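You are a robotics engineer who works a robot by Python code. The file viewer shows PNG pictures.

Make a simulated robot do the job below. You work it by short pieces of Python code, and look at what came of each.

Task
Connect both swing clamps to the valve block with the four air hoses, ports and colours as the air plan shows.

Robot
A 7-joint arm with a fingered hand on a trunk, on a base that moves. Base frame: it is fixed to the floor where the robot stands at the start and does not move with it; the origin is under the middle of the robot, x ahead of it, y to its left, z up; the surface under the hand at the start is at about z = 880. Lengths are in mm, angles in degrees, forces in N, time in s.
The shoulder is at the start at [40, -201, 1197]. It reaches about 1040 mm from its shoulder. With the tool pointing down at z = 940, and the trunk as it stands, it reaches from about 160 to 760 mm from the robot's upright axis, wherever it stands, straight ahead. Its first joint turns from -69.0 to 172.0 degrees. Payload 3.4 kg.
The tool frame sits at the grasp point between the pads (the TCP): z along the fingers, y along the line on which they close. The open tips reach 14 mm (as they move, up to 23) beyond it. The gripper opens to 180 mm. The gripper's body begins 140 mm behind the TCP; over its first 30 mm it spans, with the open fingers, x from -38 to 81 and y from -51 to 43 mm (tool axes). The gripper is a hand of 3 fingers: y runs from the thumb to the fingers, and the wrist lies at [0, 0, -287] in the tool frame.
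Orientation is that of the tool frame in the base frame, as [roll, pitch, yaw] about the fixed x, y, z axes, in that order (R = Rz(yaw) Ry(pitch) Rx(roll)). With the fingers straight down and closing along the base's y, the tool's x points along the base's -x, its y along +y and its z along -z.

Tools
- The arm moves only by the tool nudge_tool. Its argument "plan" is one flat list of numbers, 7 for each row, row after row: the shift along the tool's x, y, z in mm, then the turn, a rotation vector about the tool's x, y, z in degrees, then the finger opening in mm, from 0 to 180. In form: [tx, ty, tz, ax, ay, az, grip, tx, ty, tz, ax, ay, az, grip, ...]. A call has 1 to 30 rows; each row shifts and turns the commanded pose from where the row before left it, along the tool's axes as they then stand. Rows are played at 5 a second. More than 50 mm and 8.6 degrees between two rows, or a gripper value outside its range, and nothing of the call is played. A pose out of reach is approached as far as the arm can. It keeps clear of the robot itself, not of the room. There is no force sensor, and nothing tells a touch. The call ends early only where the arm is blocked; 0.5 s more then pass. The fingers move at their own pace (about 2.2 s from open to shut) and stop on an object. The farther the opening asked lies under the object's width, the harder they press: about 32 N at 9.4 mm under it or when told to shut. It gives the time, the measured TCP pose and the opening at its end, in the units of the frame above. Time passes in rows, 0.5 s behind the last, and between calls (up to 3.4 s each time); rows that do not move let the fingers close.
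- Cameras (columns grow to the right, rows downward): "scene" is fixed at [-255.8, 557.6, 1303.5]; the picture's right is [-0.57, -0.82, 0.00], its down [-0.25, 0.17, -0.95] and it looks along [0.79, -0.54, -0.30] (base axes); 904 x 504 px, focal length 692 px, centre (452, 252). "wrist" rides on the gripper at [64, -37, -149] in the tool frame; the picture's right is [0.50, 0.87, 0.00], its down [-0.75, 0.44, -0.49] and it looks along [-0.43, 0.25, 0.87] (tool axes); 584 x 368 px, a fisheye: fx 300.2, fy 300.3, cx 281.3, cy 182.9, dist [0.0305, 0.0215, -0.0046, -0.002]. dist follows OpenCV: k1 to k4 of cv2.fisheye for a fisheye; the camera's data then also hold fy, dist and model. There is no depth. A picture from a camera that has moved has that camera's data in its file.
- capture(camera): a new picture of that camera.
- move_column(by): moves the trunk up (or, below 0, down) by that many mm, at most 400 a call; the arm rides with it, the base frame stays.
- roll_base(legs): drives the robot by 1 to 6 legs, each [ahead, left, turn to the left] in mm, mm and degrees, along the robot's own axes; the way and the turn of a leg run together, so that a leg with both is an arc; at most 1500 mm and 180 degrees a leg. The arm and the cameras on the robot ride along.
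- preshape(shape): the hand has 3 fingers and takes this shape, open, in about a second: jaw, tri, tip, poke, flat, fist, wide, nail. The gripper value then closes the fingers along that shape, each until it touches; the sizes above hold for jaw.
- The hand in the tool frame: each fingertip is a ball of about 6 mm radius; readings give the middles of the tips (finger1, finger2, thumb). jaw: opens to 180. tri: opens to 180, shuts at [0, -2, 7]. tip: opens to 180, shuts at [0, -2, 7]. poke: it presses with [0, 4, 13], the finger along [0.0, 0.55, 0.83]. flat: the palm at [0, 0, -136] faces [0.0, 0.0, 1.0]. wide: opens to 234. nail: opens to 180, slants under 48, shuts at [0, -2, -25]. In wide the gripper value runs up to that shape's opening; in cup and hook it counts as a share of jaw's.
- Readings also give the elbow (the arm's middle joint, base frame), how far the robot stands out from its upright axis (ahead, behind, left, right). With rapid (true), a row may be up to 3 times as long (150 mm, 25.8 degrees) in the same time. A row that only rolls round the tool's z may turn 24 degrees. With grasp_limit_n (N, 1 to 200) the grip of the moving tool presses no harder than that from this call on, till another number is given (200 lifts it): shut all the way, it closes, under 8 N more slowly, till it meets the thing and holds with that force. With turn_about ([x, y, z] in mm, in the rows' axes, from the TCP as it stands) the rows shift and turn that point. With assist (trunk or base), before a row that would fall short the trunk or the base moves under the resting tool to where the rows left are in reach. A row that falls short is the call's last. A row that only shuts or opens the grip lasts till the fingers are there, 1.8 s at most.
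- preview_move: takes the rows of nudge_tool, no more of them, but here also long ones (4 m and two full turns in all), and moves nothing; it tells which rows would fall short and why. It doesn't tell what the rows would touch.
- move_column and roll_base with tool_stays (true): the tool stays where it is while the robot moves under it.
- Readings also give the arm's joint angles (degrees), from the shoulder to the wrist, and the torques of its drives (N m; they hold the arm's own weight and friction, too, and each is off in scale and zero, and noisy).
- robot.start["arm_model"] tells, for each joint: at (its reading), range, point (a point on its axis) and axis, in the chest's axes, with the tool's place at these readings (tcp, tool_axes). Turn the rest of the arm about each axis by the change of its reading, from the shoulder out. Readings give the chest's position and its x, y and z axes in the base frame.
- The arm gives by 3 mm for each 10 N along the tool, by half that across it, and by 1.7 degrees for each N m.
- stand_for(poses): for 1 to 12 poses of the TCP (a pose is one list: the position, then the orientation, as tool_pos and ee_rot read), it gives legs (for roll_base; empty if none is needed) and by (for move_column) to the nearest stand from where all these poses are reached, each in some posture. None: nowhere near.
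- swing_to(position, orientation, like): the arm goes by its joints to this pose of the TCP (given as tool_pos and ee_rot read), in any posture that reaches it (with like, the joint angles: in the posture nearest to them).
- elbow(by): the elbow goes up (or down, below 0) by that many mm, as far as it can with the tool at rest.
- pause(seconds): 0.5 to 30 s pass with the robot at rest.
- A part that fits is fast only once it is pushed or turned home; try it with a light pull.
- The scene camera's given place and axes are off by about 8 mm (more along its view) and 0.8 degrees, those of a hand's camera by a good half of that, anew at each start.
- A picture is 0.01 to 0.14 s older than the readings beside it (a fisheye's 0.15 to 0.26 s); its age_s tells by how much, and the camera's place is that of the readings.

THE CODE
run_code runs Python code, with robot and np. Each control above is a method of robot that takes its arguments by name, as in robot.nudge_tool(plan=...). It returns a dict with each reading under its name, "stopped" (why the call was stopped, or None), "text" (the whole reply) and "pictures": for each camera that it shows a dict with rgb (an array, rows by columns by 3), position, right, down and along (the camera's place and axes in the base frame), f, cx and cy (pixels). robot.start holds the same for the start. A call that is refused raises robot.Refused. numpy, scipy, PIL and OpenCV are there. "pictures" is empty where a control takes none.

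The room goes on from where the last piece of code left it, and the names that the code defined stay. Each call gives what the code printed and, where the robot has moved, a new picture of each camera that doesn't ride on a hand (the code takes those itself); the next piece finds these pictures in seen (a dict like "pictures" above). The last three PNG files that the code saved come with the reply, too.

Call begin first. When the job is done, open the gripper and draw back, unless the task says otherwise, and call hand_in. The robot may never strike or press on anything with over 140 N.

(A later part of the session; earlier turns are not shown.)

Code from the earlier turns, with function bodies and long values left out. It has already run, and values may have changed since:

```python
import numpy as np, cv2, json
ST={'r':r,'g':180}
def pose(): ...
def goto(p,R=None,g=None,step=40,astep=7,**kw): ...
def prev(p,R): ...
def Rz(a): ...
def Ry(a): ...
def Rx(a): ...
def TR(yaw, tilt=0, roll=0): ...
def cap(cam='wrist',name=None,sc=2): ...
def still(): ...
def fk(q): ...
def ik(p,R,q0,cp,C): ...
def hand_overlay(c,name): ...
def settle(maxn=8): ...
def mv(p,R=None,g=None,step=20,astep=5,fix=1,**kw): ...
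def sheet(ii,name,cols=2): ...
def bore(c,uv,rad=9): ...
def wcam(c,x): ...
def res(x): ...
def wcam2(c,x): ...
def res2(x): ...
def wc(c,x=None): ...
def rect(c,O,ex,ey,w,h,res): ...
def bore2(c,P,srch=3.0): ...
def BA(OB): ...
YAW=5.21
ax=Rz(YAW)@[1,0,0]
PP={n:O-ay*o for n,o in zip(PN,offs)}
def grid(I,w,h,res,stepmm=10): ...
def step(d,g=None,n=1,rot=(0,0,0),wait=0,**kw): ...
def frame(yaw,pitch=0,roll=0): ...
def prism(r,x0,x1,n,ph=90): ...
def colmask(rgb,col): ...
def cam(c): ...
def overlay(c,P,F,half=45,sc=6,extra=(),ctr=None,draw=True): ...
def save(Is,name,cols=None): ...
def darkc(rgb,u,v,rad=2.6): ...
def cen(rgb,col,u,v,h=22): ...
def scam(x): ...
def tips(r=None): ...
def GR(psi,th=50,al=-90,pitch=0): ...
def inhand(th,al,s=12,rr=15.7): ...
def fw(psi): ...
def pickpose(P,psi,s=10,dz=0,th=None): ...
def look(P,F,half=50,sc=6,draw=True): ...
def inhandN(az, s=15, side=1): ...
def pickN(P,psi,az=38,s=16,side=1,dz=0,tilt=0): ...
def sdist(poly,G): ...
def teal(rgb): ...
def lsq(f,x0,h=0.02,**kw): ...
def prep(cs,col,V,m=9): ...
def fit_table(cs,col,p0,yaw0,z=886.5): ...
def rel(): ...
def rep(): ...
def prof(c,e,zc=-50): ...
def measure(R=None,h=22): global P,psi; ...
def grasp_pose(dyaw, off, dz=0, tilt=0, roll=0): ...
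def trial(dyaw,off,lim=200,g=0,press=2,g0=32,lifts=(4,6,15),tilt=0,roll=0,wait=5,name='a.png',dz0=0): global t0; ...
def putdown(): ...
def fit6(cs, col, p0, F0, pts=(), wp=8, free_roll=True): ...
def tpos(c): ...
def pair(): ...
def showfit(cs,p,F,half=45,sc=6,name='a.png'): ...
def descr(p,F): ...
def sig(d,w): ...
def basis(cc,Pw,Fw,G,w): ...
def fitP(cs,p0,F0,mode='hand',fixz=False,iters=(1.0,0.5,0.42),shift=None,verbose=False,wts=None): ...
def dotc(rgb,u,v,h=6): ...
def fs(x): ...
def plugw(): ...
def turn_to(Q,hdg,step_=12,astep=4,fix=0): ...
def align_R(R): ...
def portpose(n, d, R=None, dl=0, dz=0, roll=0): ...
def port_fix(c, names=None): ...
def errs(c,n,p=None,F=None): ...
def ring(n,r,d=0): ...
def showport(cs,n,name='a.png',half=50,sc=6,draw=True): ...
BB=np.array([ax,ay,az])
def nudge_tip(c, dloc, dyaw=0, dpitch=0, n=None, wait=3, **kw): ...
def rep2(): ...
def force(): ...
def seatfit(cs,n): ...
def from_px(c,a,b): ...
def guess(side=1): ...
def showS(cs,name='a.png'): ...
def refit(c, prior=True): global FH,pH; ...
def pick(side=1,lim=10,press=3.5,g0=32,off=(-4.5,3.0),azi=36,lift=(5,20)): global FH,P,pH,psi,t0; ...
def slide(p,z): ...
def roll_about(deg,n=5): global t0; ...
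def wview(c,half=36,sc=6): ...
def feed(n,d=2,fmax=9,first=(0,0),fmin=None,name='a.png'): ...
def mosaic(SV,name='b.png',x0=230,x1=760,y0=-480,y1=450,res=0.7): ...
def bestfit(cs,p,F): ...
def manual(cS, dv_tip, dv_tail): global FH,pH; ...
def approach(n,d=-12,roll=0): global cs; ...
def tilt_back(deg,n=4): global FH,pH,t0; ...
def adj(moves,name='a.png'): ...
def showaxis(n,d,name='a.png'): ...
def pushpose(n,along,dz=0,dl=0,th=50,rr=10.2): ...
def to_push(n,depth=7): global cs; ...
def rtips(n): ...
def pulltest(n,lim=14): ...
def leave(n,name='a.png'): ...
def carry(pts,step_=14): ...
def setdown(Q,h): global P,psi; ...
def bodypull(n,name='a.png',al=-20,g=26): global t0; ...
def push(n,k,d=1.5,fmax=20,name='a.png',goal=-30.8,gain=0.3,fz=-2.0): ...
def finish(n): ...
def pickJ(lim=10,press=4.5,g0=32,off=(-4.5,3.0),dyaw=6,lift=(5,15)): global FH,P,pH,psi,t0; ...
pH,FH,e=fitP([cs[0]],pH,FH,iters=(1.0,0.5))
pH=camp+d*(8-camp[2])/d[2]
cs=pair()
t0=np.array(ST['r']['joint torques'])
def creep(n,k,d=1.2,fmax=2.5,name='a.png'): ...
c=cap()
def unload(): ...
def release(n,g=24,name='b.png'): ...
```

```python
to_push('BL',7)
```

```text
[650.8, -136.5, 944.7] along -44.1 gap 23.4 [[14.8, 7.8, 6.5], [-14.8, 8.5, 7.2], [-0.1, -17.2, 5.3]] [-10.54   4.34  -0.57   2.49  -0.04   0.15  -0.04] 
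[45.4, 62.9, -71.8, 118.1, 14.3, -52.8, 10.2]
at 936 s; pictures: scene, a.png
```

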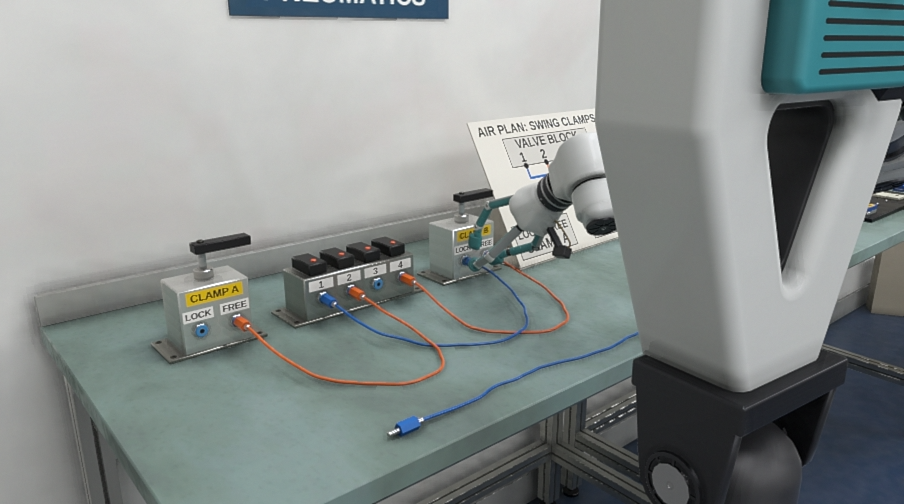

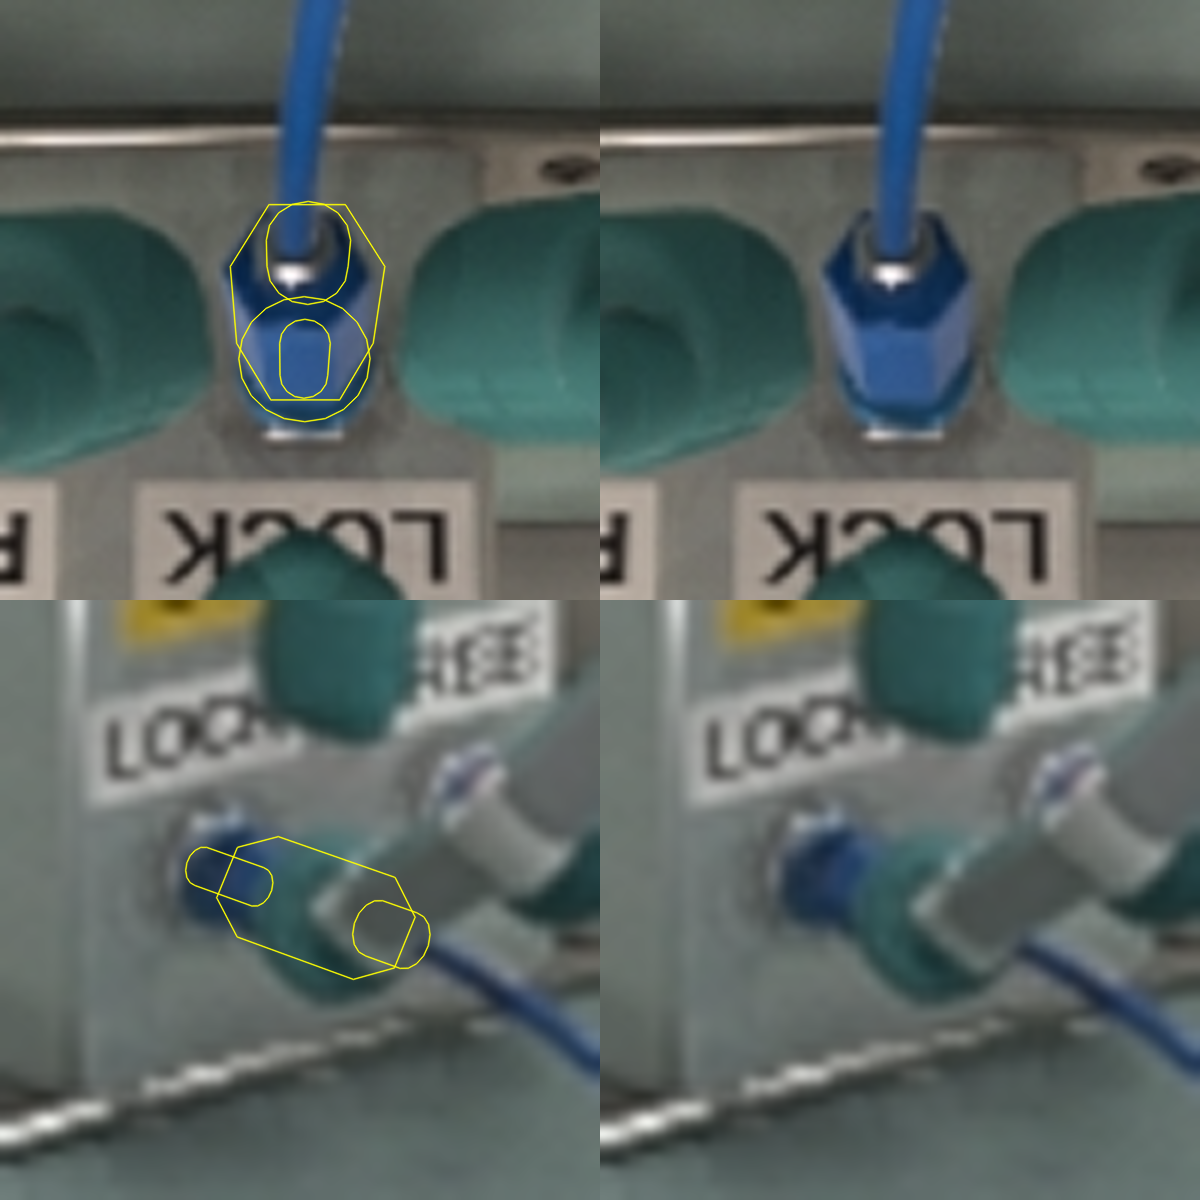

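```python
def behind(n,dl=0,dz=-2.3):
    global t0
    c=cap()
    p,R=pushpose(n,-39.5,dz,dl);step(p-tpos(c),n=4,wait=4);print(rtips(n))
    t0=np.array(ST['r']['joint torques']);A=[wview(cap(),28,6)]
    step((0,0,0),g=8,wait=5,grasp_limit_n=6);print(force(),rtips(n));A.append(wview(cap(),28,6));save(A,'a.png')
n='BL';behind(n,-0.8)
```

```text
[[-42.2, 13.5, -5.7], [-25.1, -0.7, 13.8], [-43.0, -15.6, -4.6]]
[-1.  -0.7 -2.2] [[-39.6, 5.4, 1.6], [-32.6, -0.8, 11.1], [-40.0, -8.8, 1.6]]
at 940 s; pictures: scene, a.png
```

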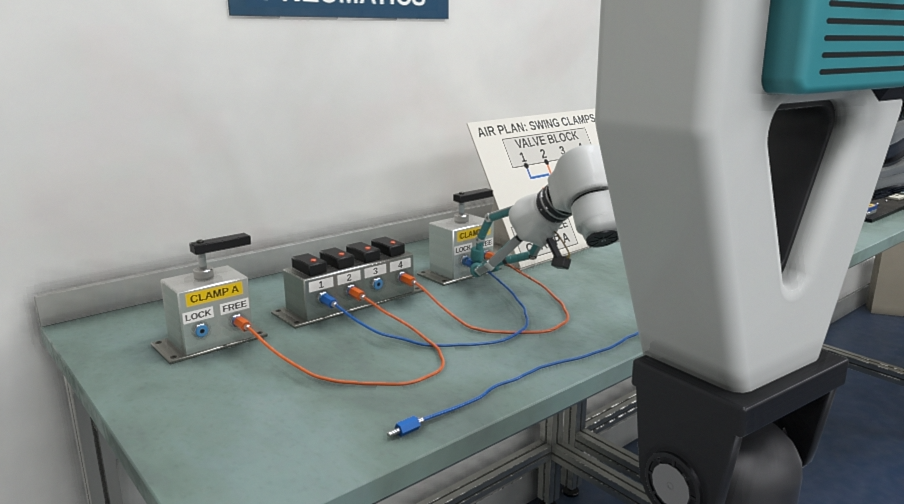

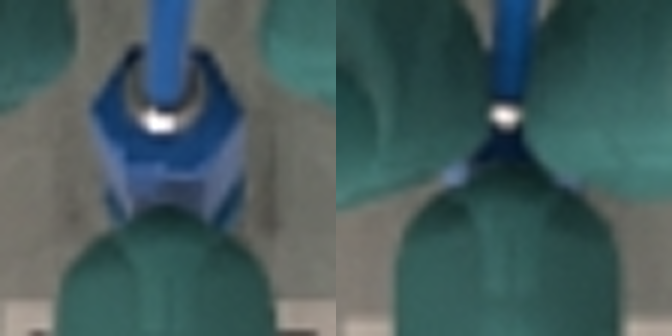

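```python
push('BL',16,d=1.7,fmax=27,fz=-2.5)
```

```text
F [ 1.8 -0.6 -3.3] [[-38.2, 4.9, 1.1], [-31.3, -1.4, 9.9], [-38.7, -9.3, 0.4]] 
F [ 5.3 -0.4 -4.6] [[-39.1, 6.1, 2.2], [-34.1, 0.5, 9.7], [-39.6, -8.1, 1.4]] 
F [ 9.2 -0.2 -5. ] [[-37.0, 5.2, 2.6], [-31.1, -2.2, 10.7], [-36.2, -8.4, 3.0]] 
F [ 7.4 -0.7 -4.2] [[-37.4, 6.3, 3.4], [-31.1, -0.3, 10.8], [-35.6, -8.2, 3.2]] 
F [11.8 -0.7 -5.5] [[-39.1, 6.6, 3.1], [-31.8, -0.3, 10.4], [-36.3, -8.2, 2.9]] 
F [14.7 -0.5 -5.8] [[-37.9, 5.7, 1.9], [-31.6, -0.7, 9.8], [-35.8, -7.9, 3.2]] 
F [18.3 -0.9 -5.1] [[-38.1, 5.9, 3.3], [-31.6, -0.5, 11.2], [-35.9, -8.2, 4.3]] 
F [18.7 -0.1 -3.5] [[-37.7, 6.2, 3.6], [-31.2, -0.2, 11.6], [-36.4, -9.3, 4.0]] 
F [21.3  0.1 -3.5] [[-38.0, 6.1, 3.7], [-32.7, 1.2, 10.1], [-36.5, -8.5, 3.7]] 
F [23.3  1.1 -3.6] [[-37.7, 6.4, 3.7], [-32.4, 1.4, 10.1], [-36.2, -8.2, 3.7]] 
F [25.3  0.3 -5.5] [[-35.4, 5.7, 4.2], [-30.0, 0.7, 10.6], [-33.8, -8.9, 4.2]] 
F [28.1  0.2 -6.1] [[-37.4, 5.8, 3.0], [-31.2, 0.6, 12.3], [-34.3, -10.1, 4.7]]
at 949 s; pictures: scene, a.png
```

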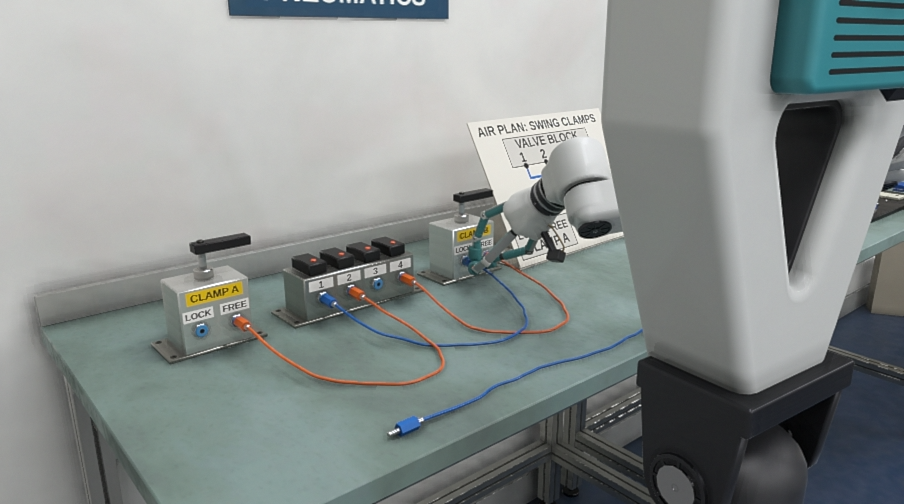

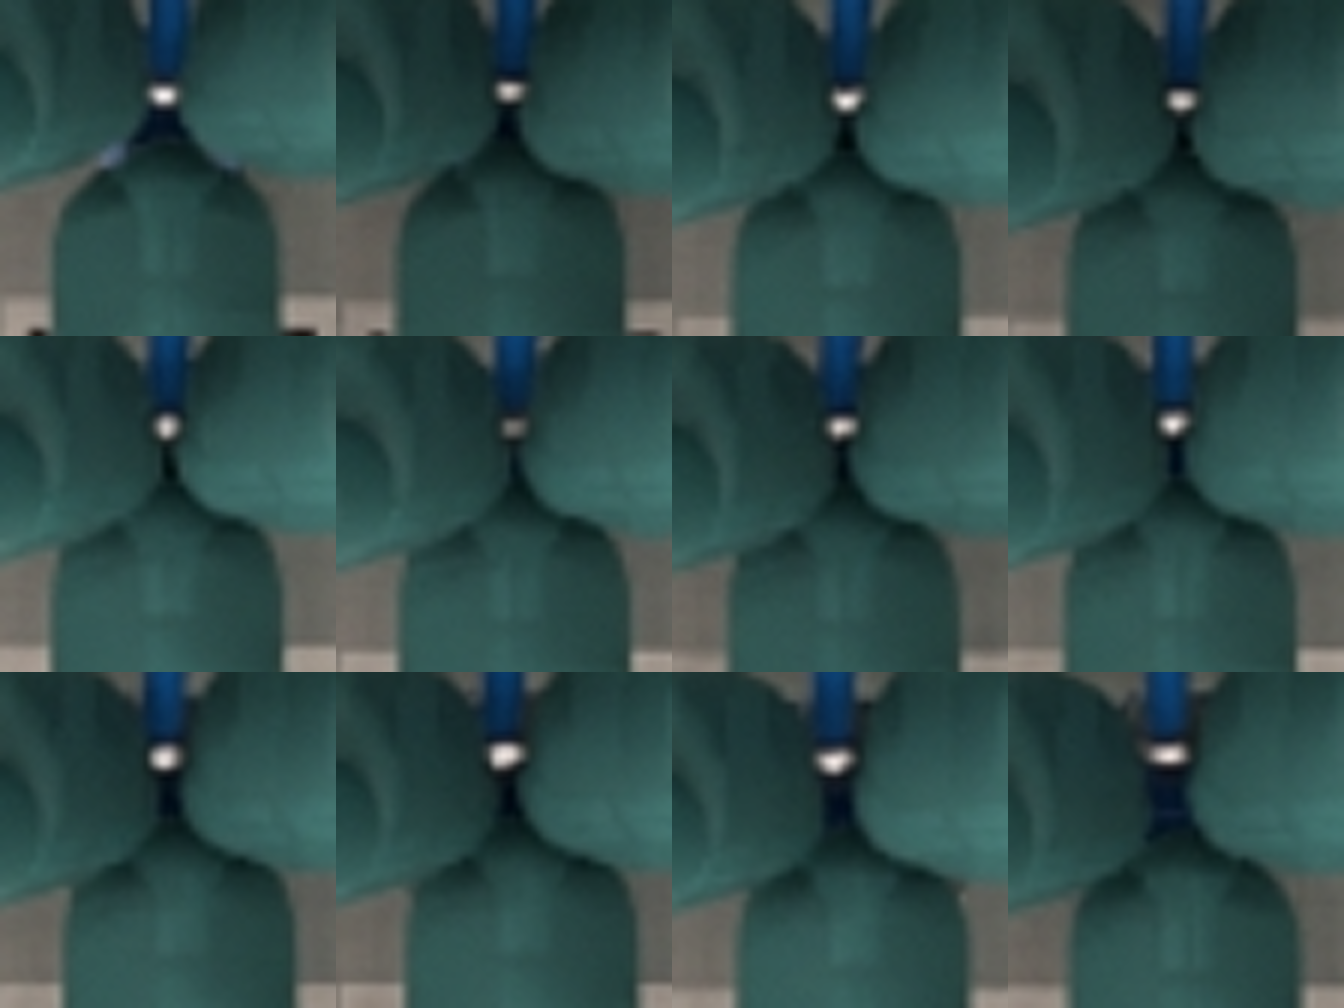

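```python
for i in range(6):
    F_=force()
    if F_[0]<1.5: break
    step(BB.T@[-min(4.5,max(1,F_[0]*0.5)),0,0],wait=2);print(force(),rtips(n))
step(BB.T@[-1,0,0],g=22,wait=3,grasp_limit_n=200);print(force(),rtips(n))
showaxis(n,8)
```

```text
[20.9 -0.1 -3.8] [[-37.5, 5.7, 3.2], [-31.3, 0.5, 12.5], [-34.4, -10.2, 4.9]]
[11.4  0.3 -1.6] [[-35.4, 7.3, 4.1], [-29.5, 0.0, 12.5], [-33.5, -9.0, 5.6]]
[ 5.4  0.1 -1.2] [[-35.5, 6.1, 6.0], [-30.9, 0.2, 11.8], [-34.8, -7.8, 6.0]]
[ 0.7  0.1 -0.2] [[-35.4, 5.4, 6.8], [-28.9, 0.4, 14.2], [-35.3, -6.6, 6.0]]
[ 0.3  0.2 -0.3] [[-38.7, 14.1, 2.0], [-22.3, -0.6, 21.2], [-37.5, -15.2, 1.8]]
at 953 s; pictures: scene, a.png
```

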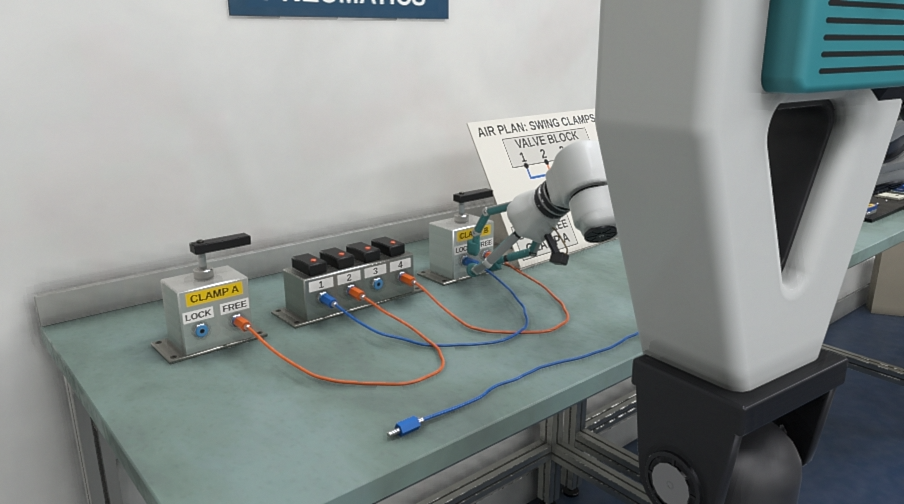

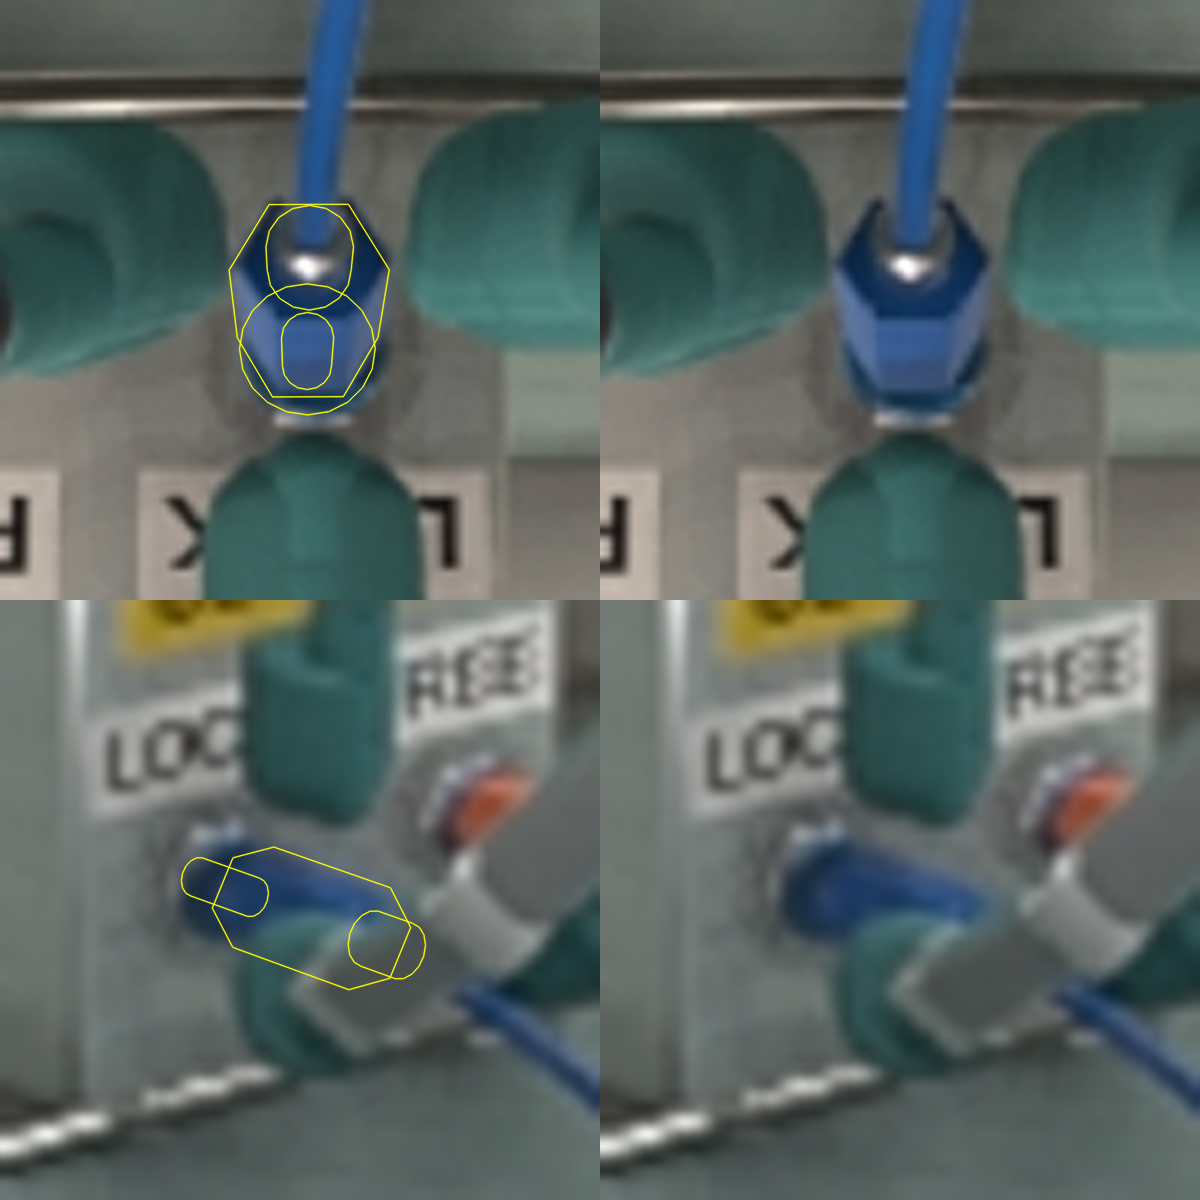

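```python
step(BB.T@[-1.3,0.6,-6.3],n=2,wait=4);print(rtips(n))
t0=np.array(ST['r']['joint torques'])
step((0,0,0),g=8,wait=5,grasp_limit_n=6);print(force(),rtips(n))
push('BL',12,d=1.7,fmax=22,fz=-1.0)
```

```text
[[-39.2, 15.1, -5.3], [-22.8, 0.4, 13.9], [-38.1, -14.2, -5.4]]
[ 0.4  0.  -1.6] [[-37.6, 9.8, -0.2], [-25.8, 1.3, 11.3], [-36.9, -7.1, -1.8]]
F [ 1.6 -0.2 -2.3] [[-37.3, 9.6, -2.1], [-28.2, 1.5, 10.9], [-37.7, -6.8, -2.3]] 
F [ 3.9 -0.4 -2.8] [[-35.4, 9.1, -1.7], [-26.3, 1.4, 11.7], [-35.4, -8.2, -1.6]] 
F [ 5.   0.2 -2.2] [[-36.2, 9.4, -1.7], [-27.8, 1.6, 10.2], [-36.3, -7.9, -1.6]] 
F [ 5.5  0.5 -1.3] [[-35.7, 8.6, 2.0], [-27.2, 0.8, 10.8], [-35.3, -7.5, 0.8]] 
F [ 9.2  0.5 -2.6] [[-35.1, 9.0, 0.7], [-26.3, 0.8, 11.0], [-34.9, -7.4, 0.9]] 
F [12.4  0.3 -2.6] [[-34.4, 8.0, -0.7], [-26.4, 0.8, 10.2], [-34.2, -7.9, 0.4]] 
F [16.   0.2 -3.3] [[-33.9, 8.8, 0.5], [-25.8, 1.5, 11.3], [-33.7, -7.1, 1.5]] 
F [ 9.8 -0.  -0.9] [[-30.1, 8.2, 0.2], [-22.1, 0.9, 11.1], [-29.9, -7.8, 1.2]]
at 962 s; pictures: scene, a.png
```

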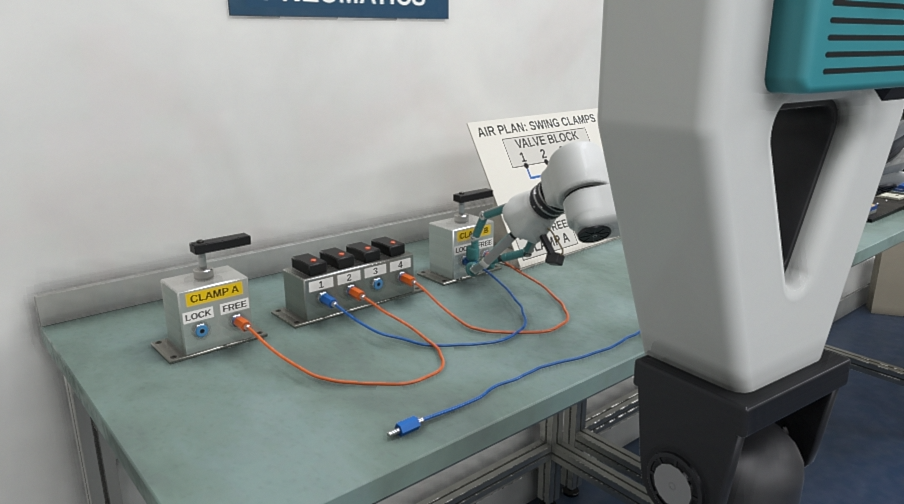

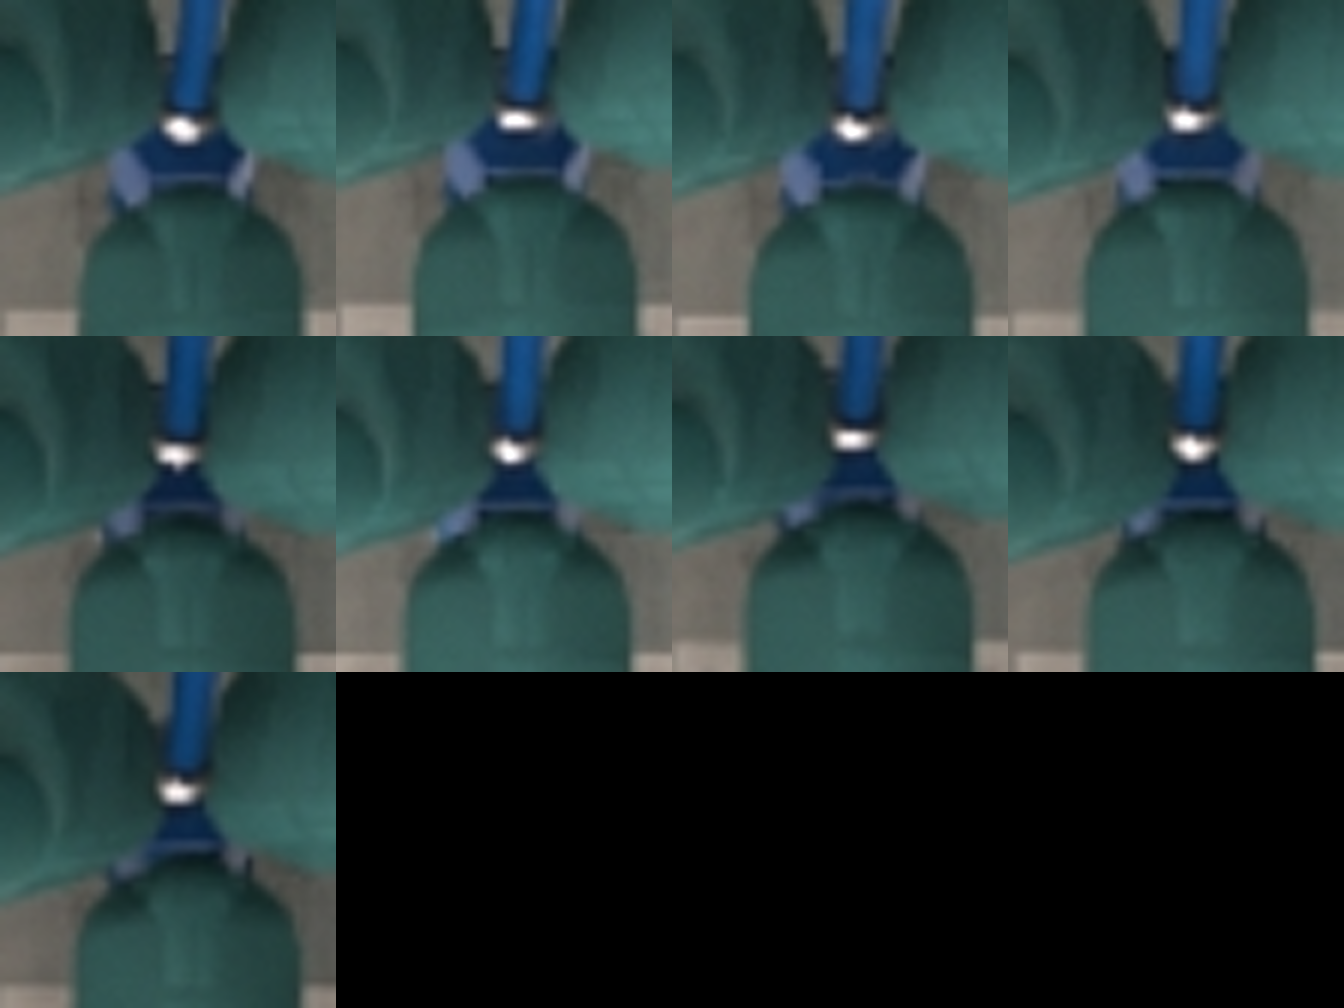

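```python
finish('BL')
bodypull('BL','b.png',al=-21)
leave('BL')
```

```text
[13.5 -0.3 -2.8] [[-29.1, 8.9, 0.3], [-21.1, 1.6, 11.2], [-28.9, -7.1, 1.3]]
[16.8  0.1 -4.3] [[-28.9, 8.7, 0.3], [-20.9, 1.4, 11.2], [-28.7, -7.3, 1.3]]
[ 7.6  1.6 -1.8] [[-30.4, 8.9, 2.8], [-24.6, 2.3, 12.5], [-31.1, -7.2, 2.4]]
[ 2.4  1.4 -1.3] [[-31.5, 8.4, 1.9], [-24.4, 1.6, 11.8], [-31.7, -6.8, 2.5]]
[-0.8  1.1 -1. ] [[-31.9, 8.9, 2.7], [-24.9, 1.4, 11.9], [-32.2, -6.9, 2.6]]
[-1.3  0.3  0.6] [[-35.9, 16.2, -3.1], [-18.0, -1.3, 19.0], [-36.2, -19.0, -2.5]]
[[-22.4, 17.2, -4.5], [-4.2, -0.2, 17.4], [-22.3, -18.0, -4.1]]
grip [-1.   0.3 -4.1] [[-19.3, 9.6, 3.8], [-16.4, 0.2, 10.5], [-20.1, -8.2, 5.0]] 12.7
pull [-4.1  0.5 -2.3] [[-18.7, 10.7, 4.9], [-16.6, 0.0, 10.6], [-19.5, -7.6, 5.7]]
pull [-10.4   0.7  -0.8] [[-20.6, 10.5, 6.0], [-18.7, 0.2, 11.7], [-21.6, -7.4, 6.8]]
open [-0.5  0.3  0.5] [[-22.0, 16.3, -2.4], [-4.2, -1.3, 19.7], [-23.5, -17.9, -2.6]]
at 981 s; pictures: scene, b.png, a.png
```

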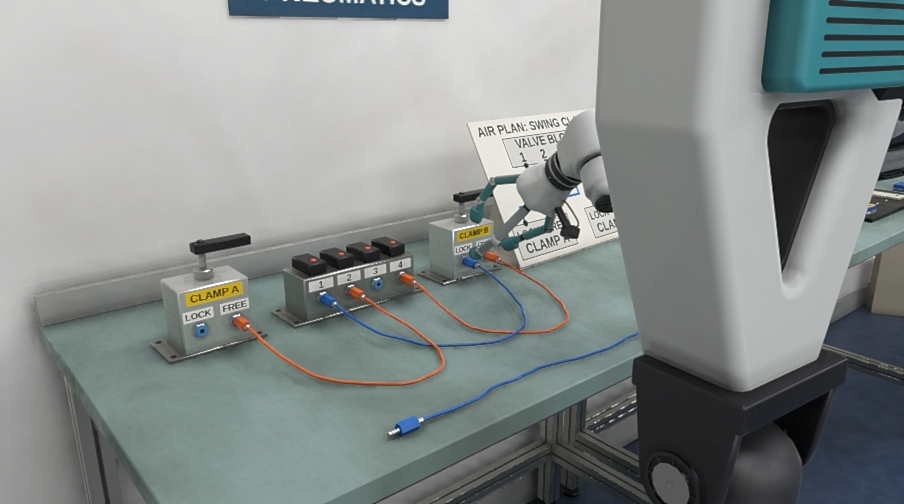

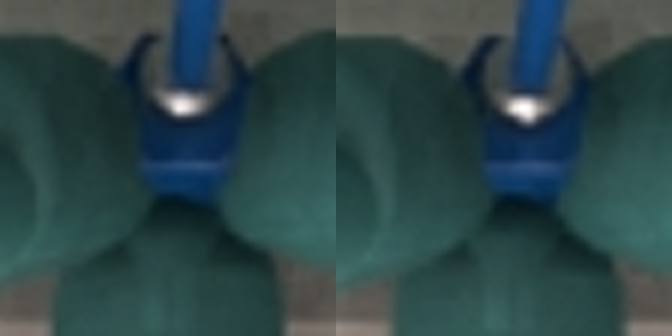

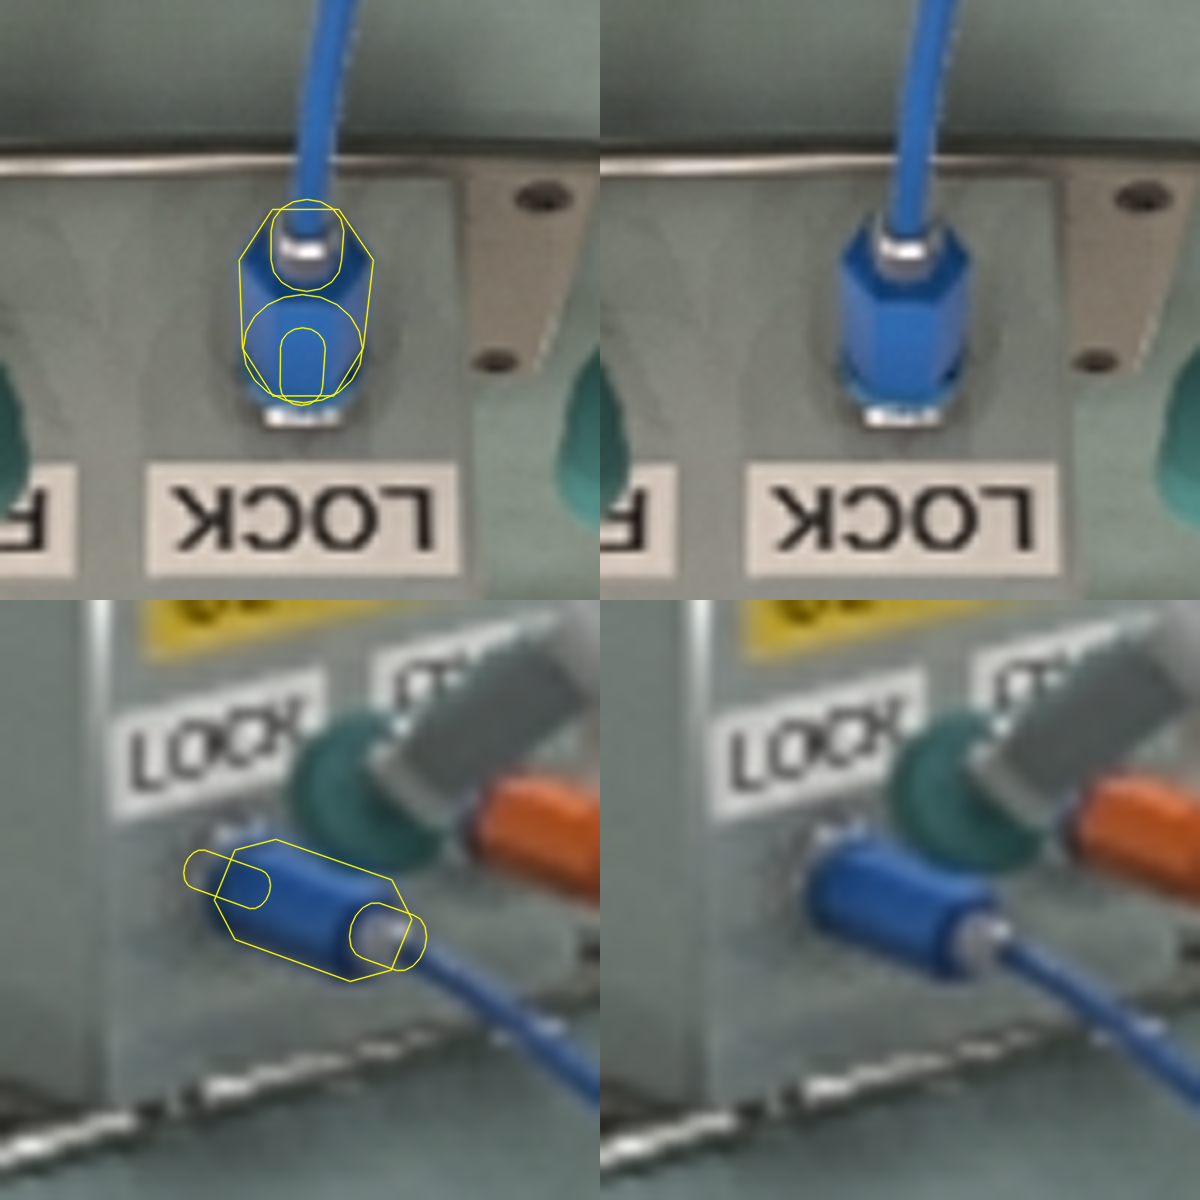

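```python
step(BB.T@[-50,0,40],n=4)
SV=[]
for p_,R_ in [((440,200,1120),TR(-30,-12)),((450,30,1100),TR(-30,-12)),((450,-260,1090),TR(-30,-10))]:
    mv(p_,R_,g=150,fix=0);settle();SV.append(cap())
MO=mosaic(SV)
```

```text
off by [-4.  -2.6 -1.5] 0.5
off by [ 0.9  1.4 -0.4] 0.2
off by [ 1.1 -2.6 -1.3] 0.3
at 1000 s; pictures: scene, b.png
```

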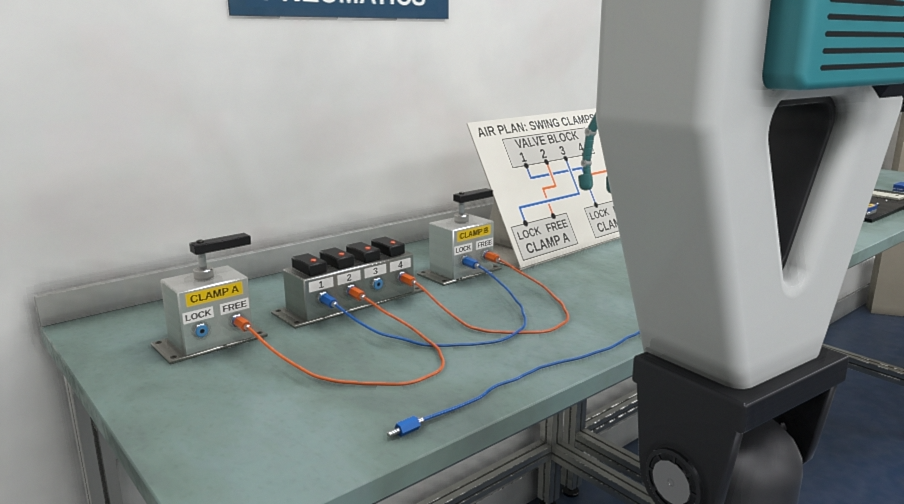

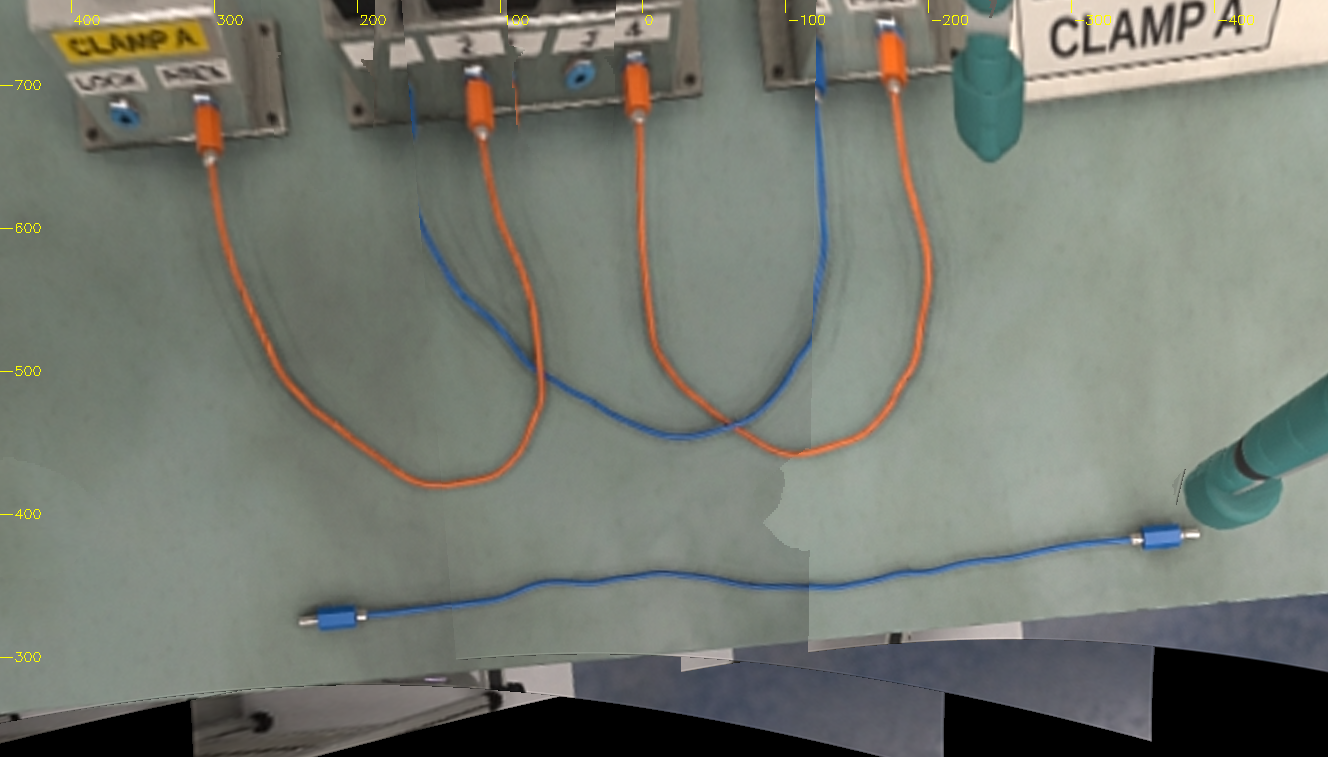

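```python
COLR='b';P=MO(1162,537);psi=-85
P,psi,e=fit_table([SV[2]],COLR,P,psi);print(P,psi,e)
c=measure(TR(psi+54,0));print(ST['r']['joint angles'])
save([overlay(c,P,frame(psi),half=70,sc=4)],'c.png')
pick(press=4.5)
```

```text
[ 384.26 -362.2   886.5 ] -84.73827254690224 0.145
off by [ 1.14 -0.2  -1.4 ] 0.2
plug [ 384.41 -361.38  886.5 ] -84.4 0.055
[60.4, 90.8, -76.2, 121.6, 81.3, -75.8, -27.2]
plug [ 383.57 -361.51  886.5 ] -84.8 0.065
[379.0, -356.1, 894.0] gap 31.8 [[20.3, 11.2, 7.9], [-18.5, 11.2, 6.2], [-0.3, -22.0, 6.6]] [[-26.8, -14.4, -0.4], [-4.1, 17.1, 1.3], [12.2, -17.1, 0.9]] [-2.8 -0.6 -2.4 -1.1  0.1  0.4 -0.1]
[380.3, -356.2, 893.0] gap 18.2 [[7.1, 1.9, 4.8], [-15.3, 8.1, 5.8], [0.3, -9.9, 5.6]] [[-11.3, -7.8, 1.7], [-3.2, 14.0, 0.8], [2.3, -9.2, 0.9]] [-3.7 -0.2 -2.9 -0.2  0.5 -0.4  0. ]
[378.6, -358.1, 894.7] gap 18.1 [[5.9, 3.8, 6.3], [-15.7, 7.7, 5.6], [0.0, -11.3, 4.7]] [[-10.4, -7.6, 1.9], [-0.9, 12.2, 2.6], [5.3, -11.7, 3.5]] [ 0.7  0.4 -0.3  0.2 -0.1 -0.   0. ]
[378.9, -355.9, 914.8] gap 16.5 [[7.3, 3.2, 5.9], [-14.2, 8.2, 6.7], [-0.2, -10.9, 6.6]] [[-12.9, -8.6, 22.4], [-4.3, 11.8, 21.6], [3.0, -10.8, 21.7]] [-0.1 -0.4  0.1 -0.3 -0.1  0.  -0.1]
in hand [-11.5   -4.36   8.12] heading -80.5 pitch -0.7 roll -1.5 tips in plug [[-17.9, -9.6, 1.7], [-7.9, 10.1, 1.6], [-2.2, -12.9, 1.1]]
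pinch width 23.7
at 1014 s; pictures: scene, c.png, a.png
```

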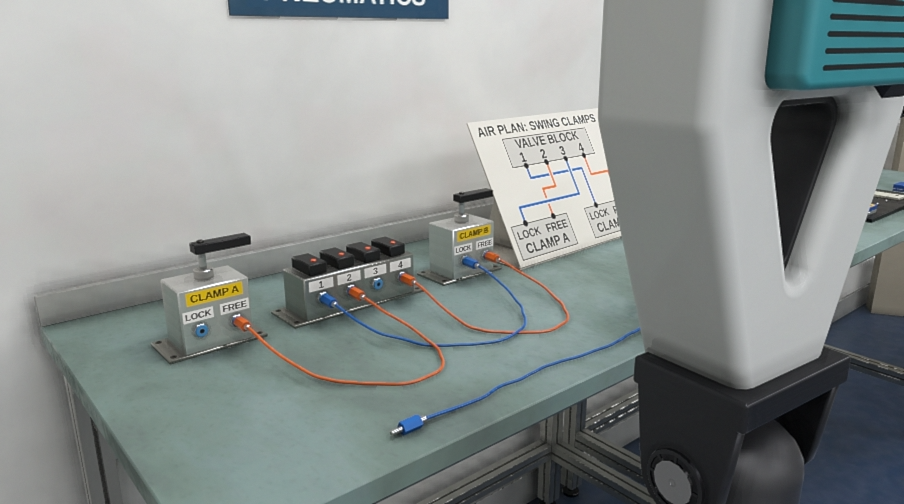

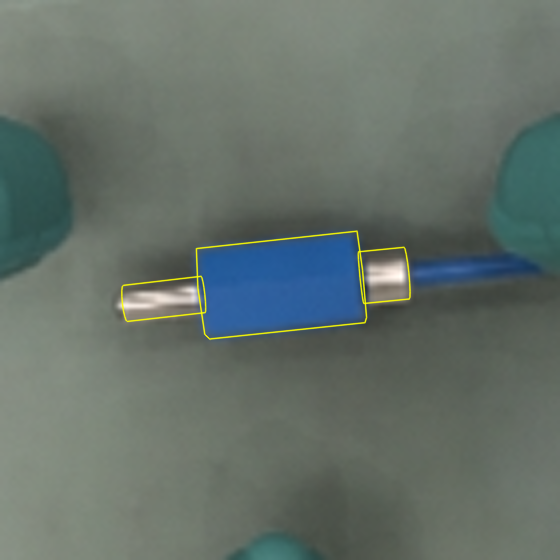

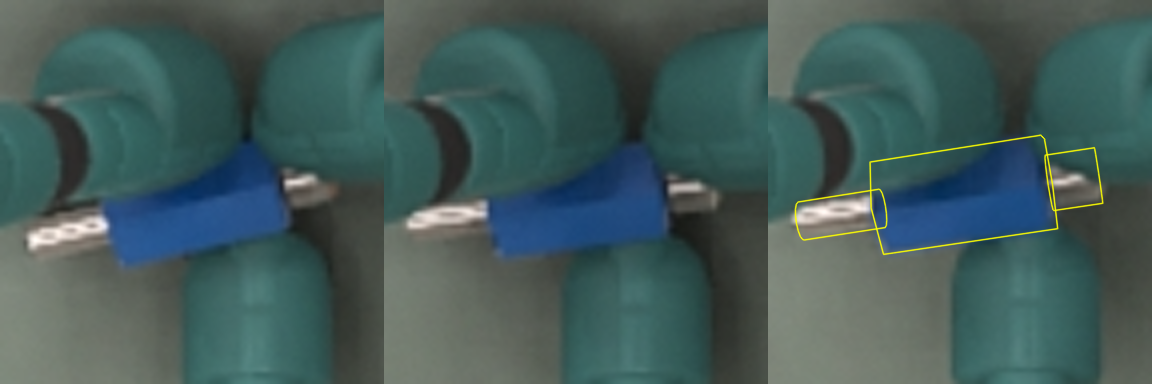

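```python
carry([((420,-335,935),-72),((490,-260,950),-60),((550,-160,955),-48),((590,-65,940),-30)],step_=14)
settle();cs=pair();refit(cs[0]);descr(pH,FH);showS(cs,'b.png')
```

```text
(420, -335, 935) gap 17.6 width 24.4
(490, -260, 950) gap 17.6 width 24.4
(550, -160, 955) gap 17.6 width 24.4
(590, -65, 940) gap 17.6 width 24.4
refit shift [ 0.6 -0.7 -0. ] free fit tip [ 0.6 -0.2 -1.1] [5.9]
in hand [-11.41  -5.18   8.12] heading -30.5 pitch -0.7 roll -1.5 tips in plug [[-18.4, -9.1, 1.7], [-7.4, 9.9, 2.3], [-1.7, -12.8, 1.5]]
at 1024 s; pictures: scene, b.png
```

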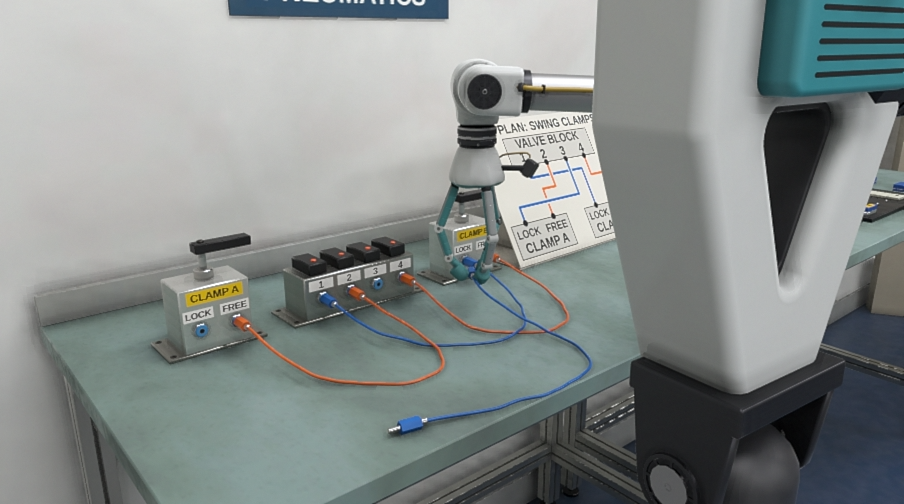

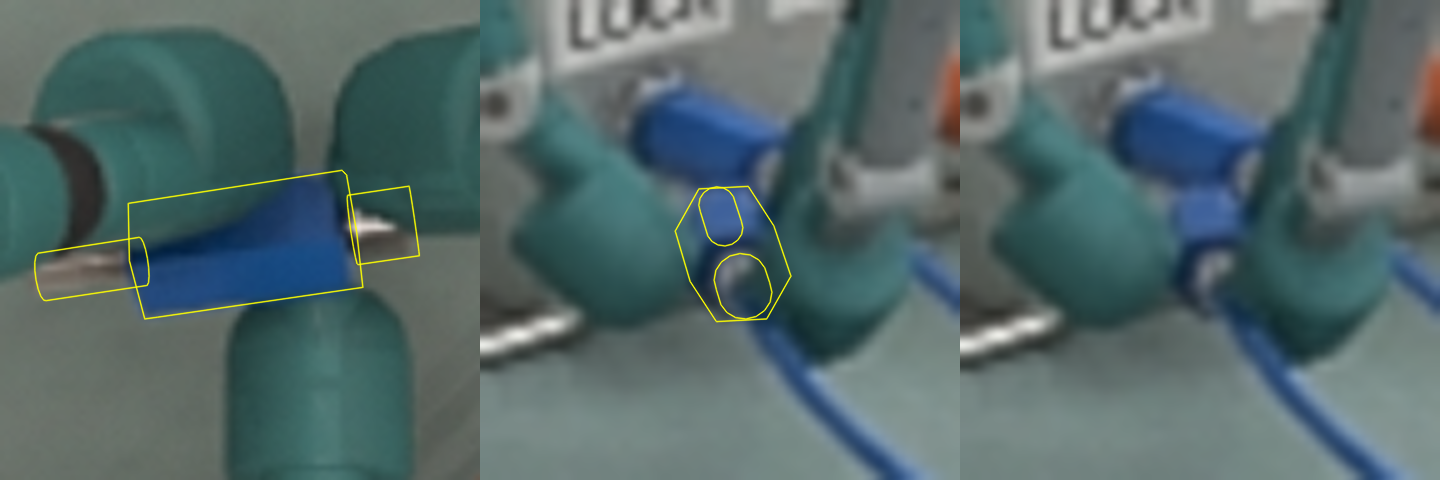

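```python
carry([((595,0,940),-5),((585,35,932),25),((562,38,922),55)],step_=12)
settle();cs=pair();refit(cs[0]);descr(pH,FH);showS(cs,'b.png')
```

```text
(595, 0, 940) gap 18.1 width 23.0
(585, 35, 932) gap 18.1 width 24.0
(562, 38, 922) gap 18.1 width 22.6
refit shift [0. 1. 0.] free fit tip [ 0.1  1.1 -0.2] [5.3]
in hand [-12.11  -4.65   8.12] heading 55.1 pitch -0.8 roll -1.6 tips in plug [[-18.5, -9.9, 1.7], [-7.8, 8.2, 2.3], [-1.8, -13.7, 1.6]]
at 1033 s; pictures: scene, b.png
```

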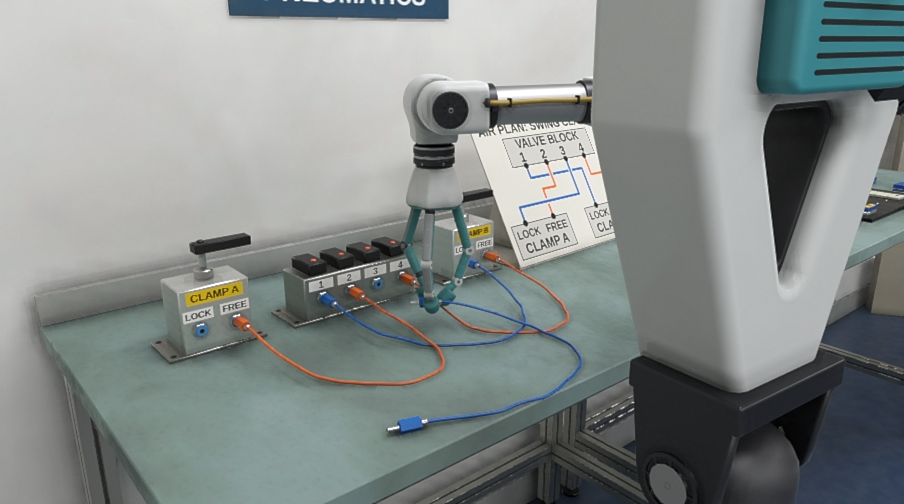

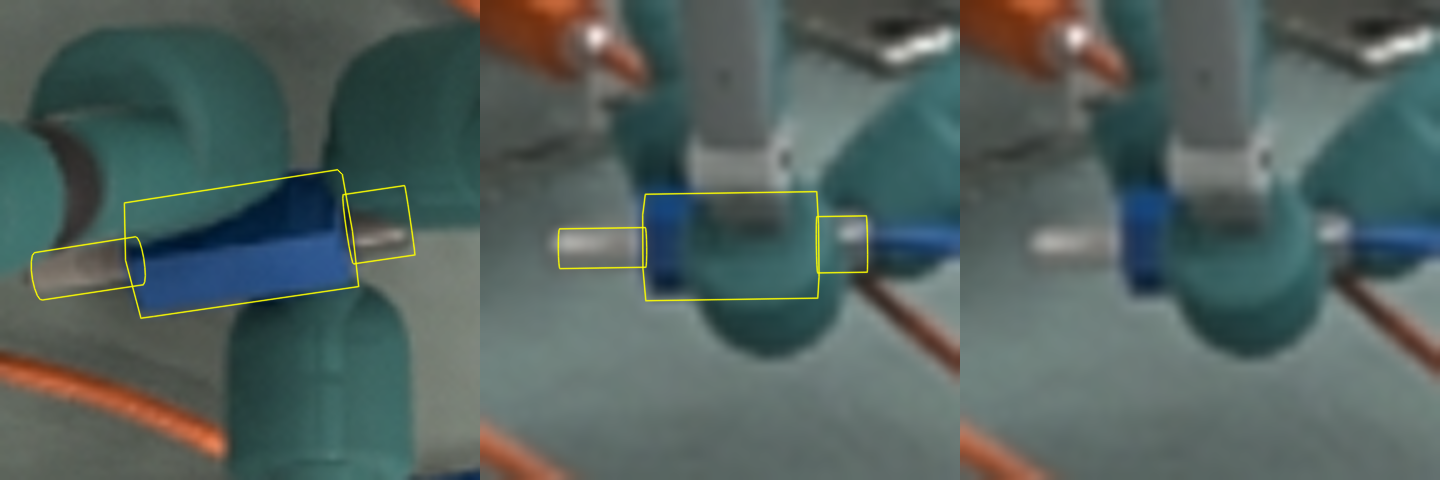

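```python
manual(cs[1],0.1,-0.5);CUR='3'
if carry([((585,45,923),28),((605,49,921),6)],step_=12):
    approach('3')
```

```text
(585, 45, 923) gap 18.1 width 24.4
(605, 49, 921) gap 18.1 width 24.4
off by [-1.74  0.69 -0.02] 0.3
off by [ 1.86 -2.8  -1.12] 0.3
[630.4, 42.8, 926.1] along -48.1 gap 17.7 [[7.3, 3.2, 5.9], [-14.9, 7.2, 6.6], [-0.5, -12.0, 6.2]] [18.12 -6.86  0.54  0.76 -0.12  0.14 -0.02] 
tip rel port (depth,left,up) [-10.03  -3.84  -0.99] yaw -0.3 pitch 0.0
refit shift [ 0.2 -0.4 -0. ] free fit tip [ 0.3 -0.3 -0.3] [5.3]
tip rel port (depth,left,up) [-9.83 -4.24 -0.98] yaw -0.5 pitch 0.0
at 1041 s; pictures: scene, a.png
```

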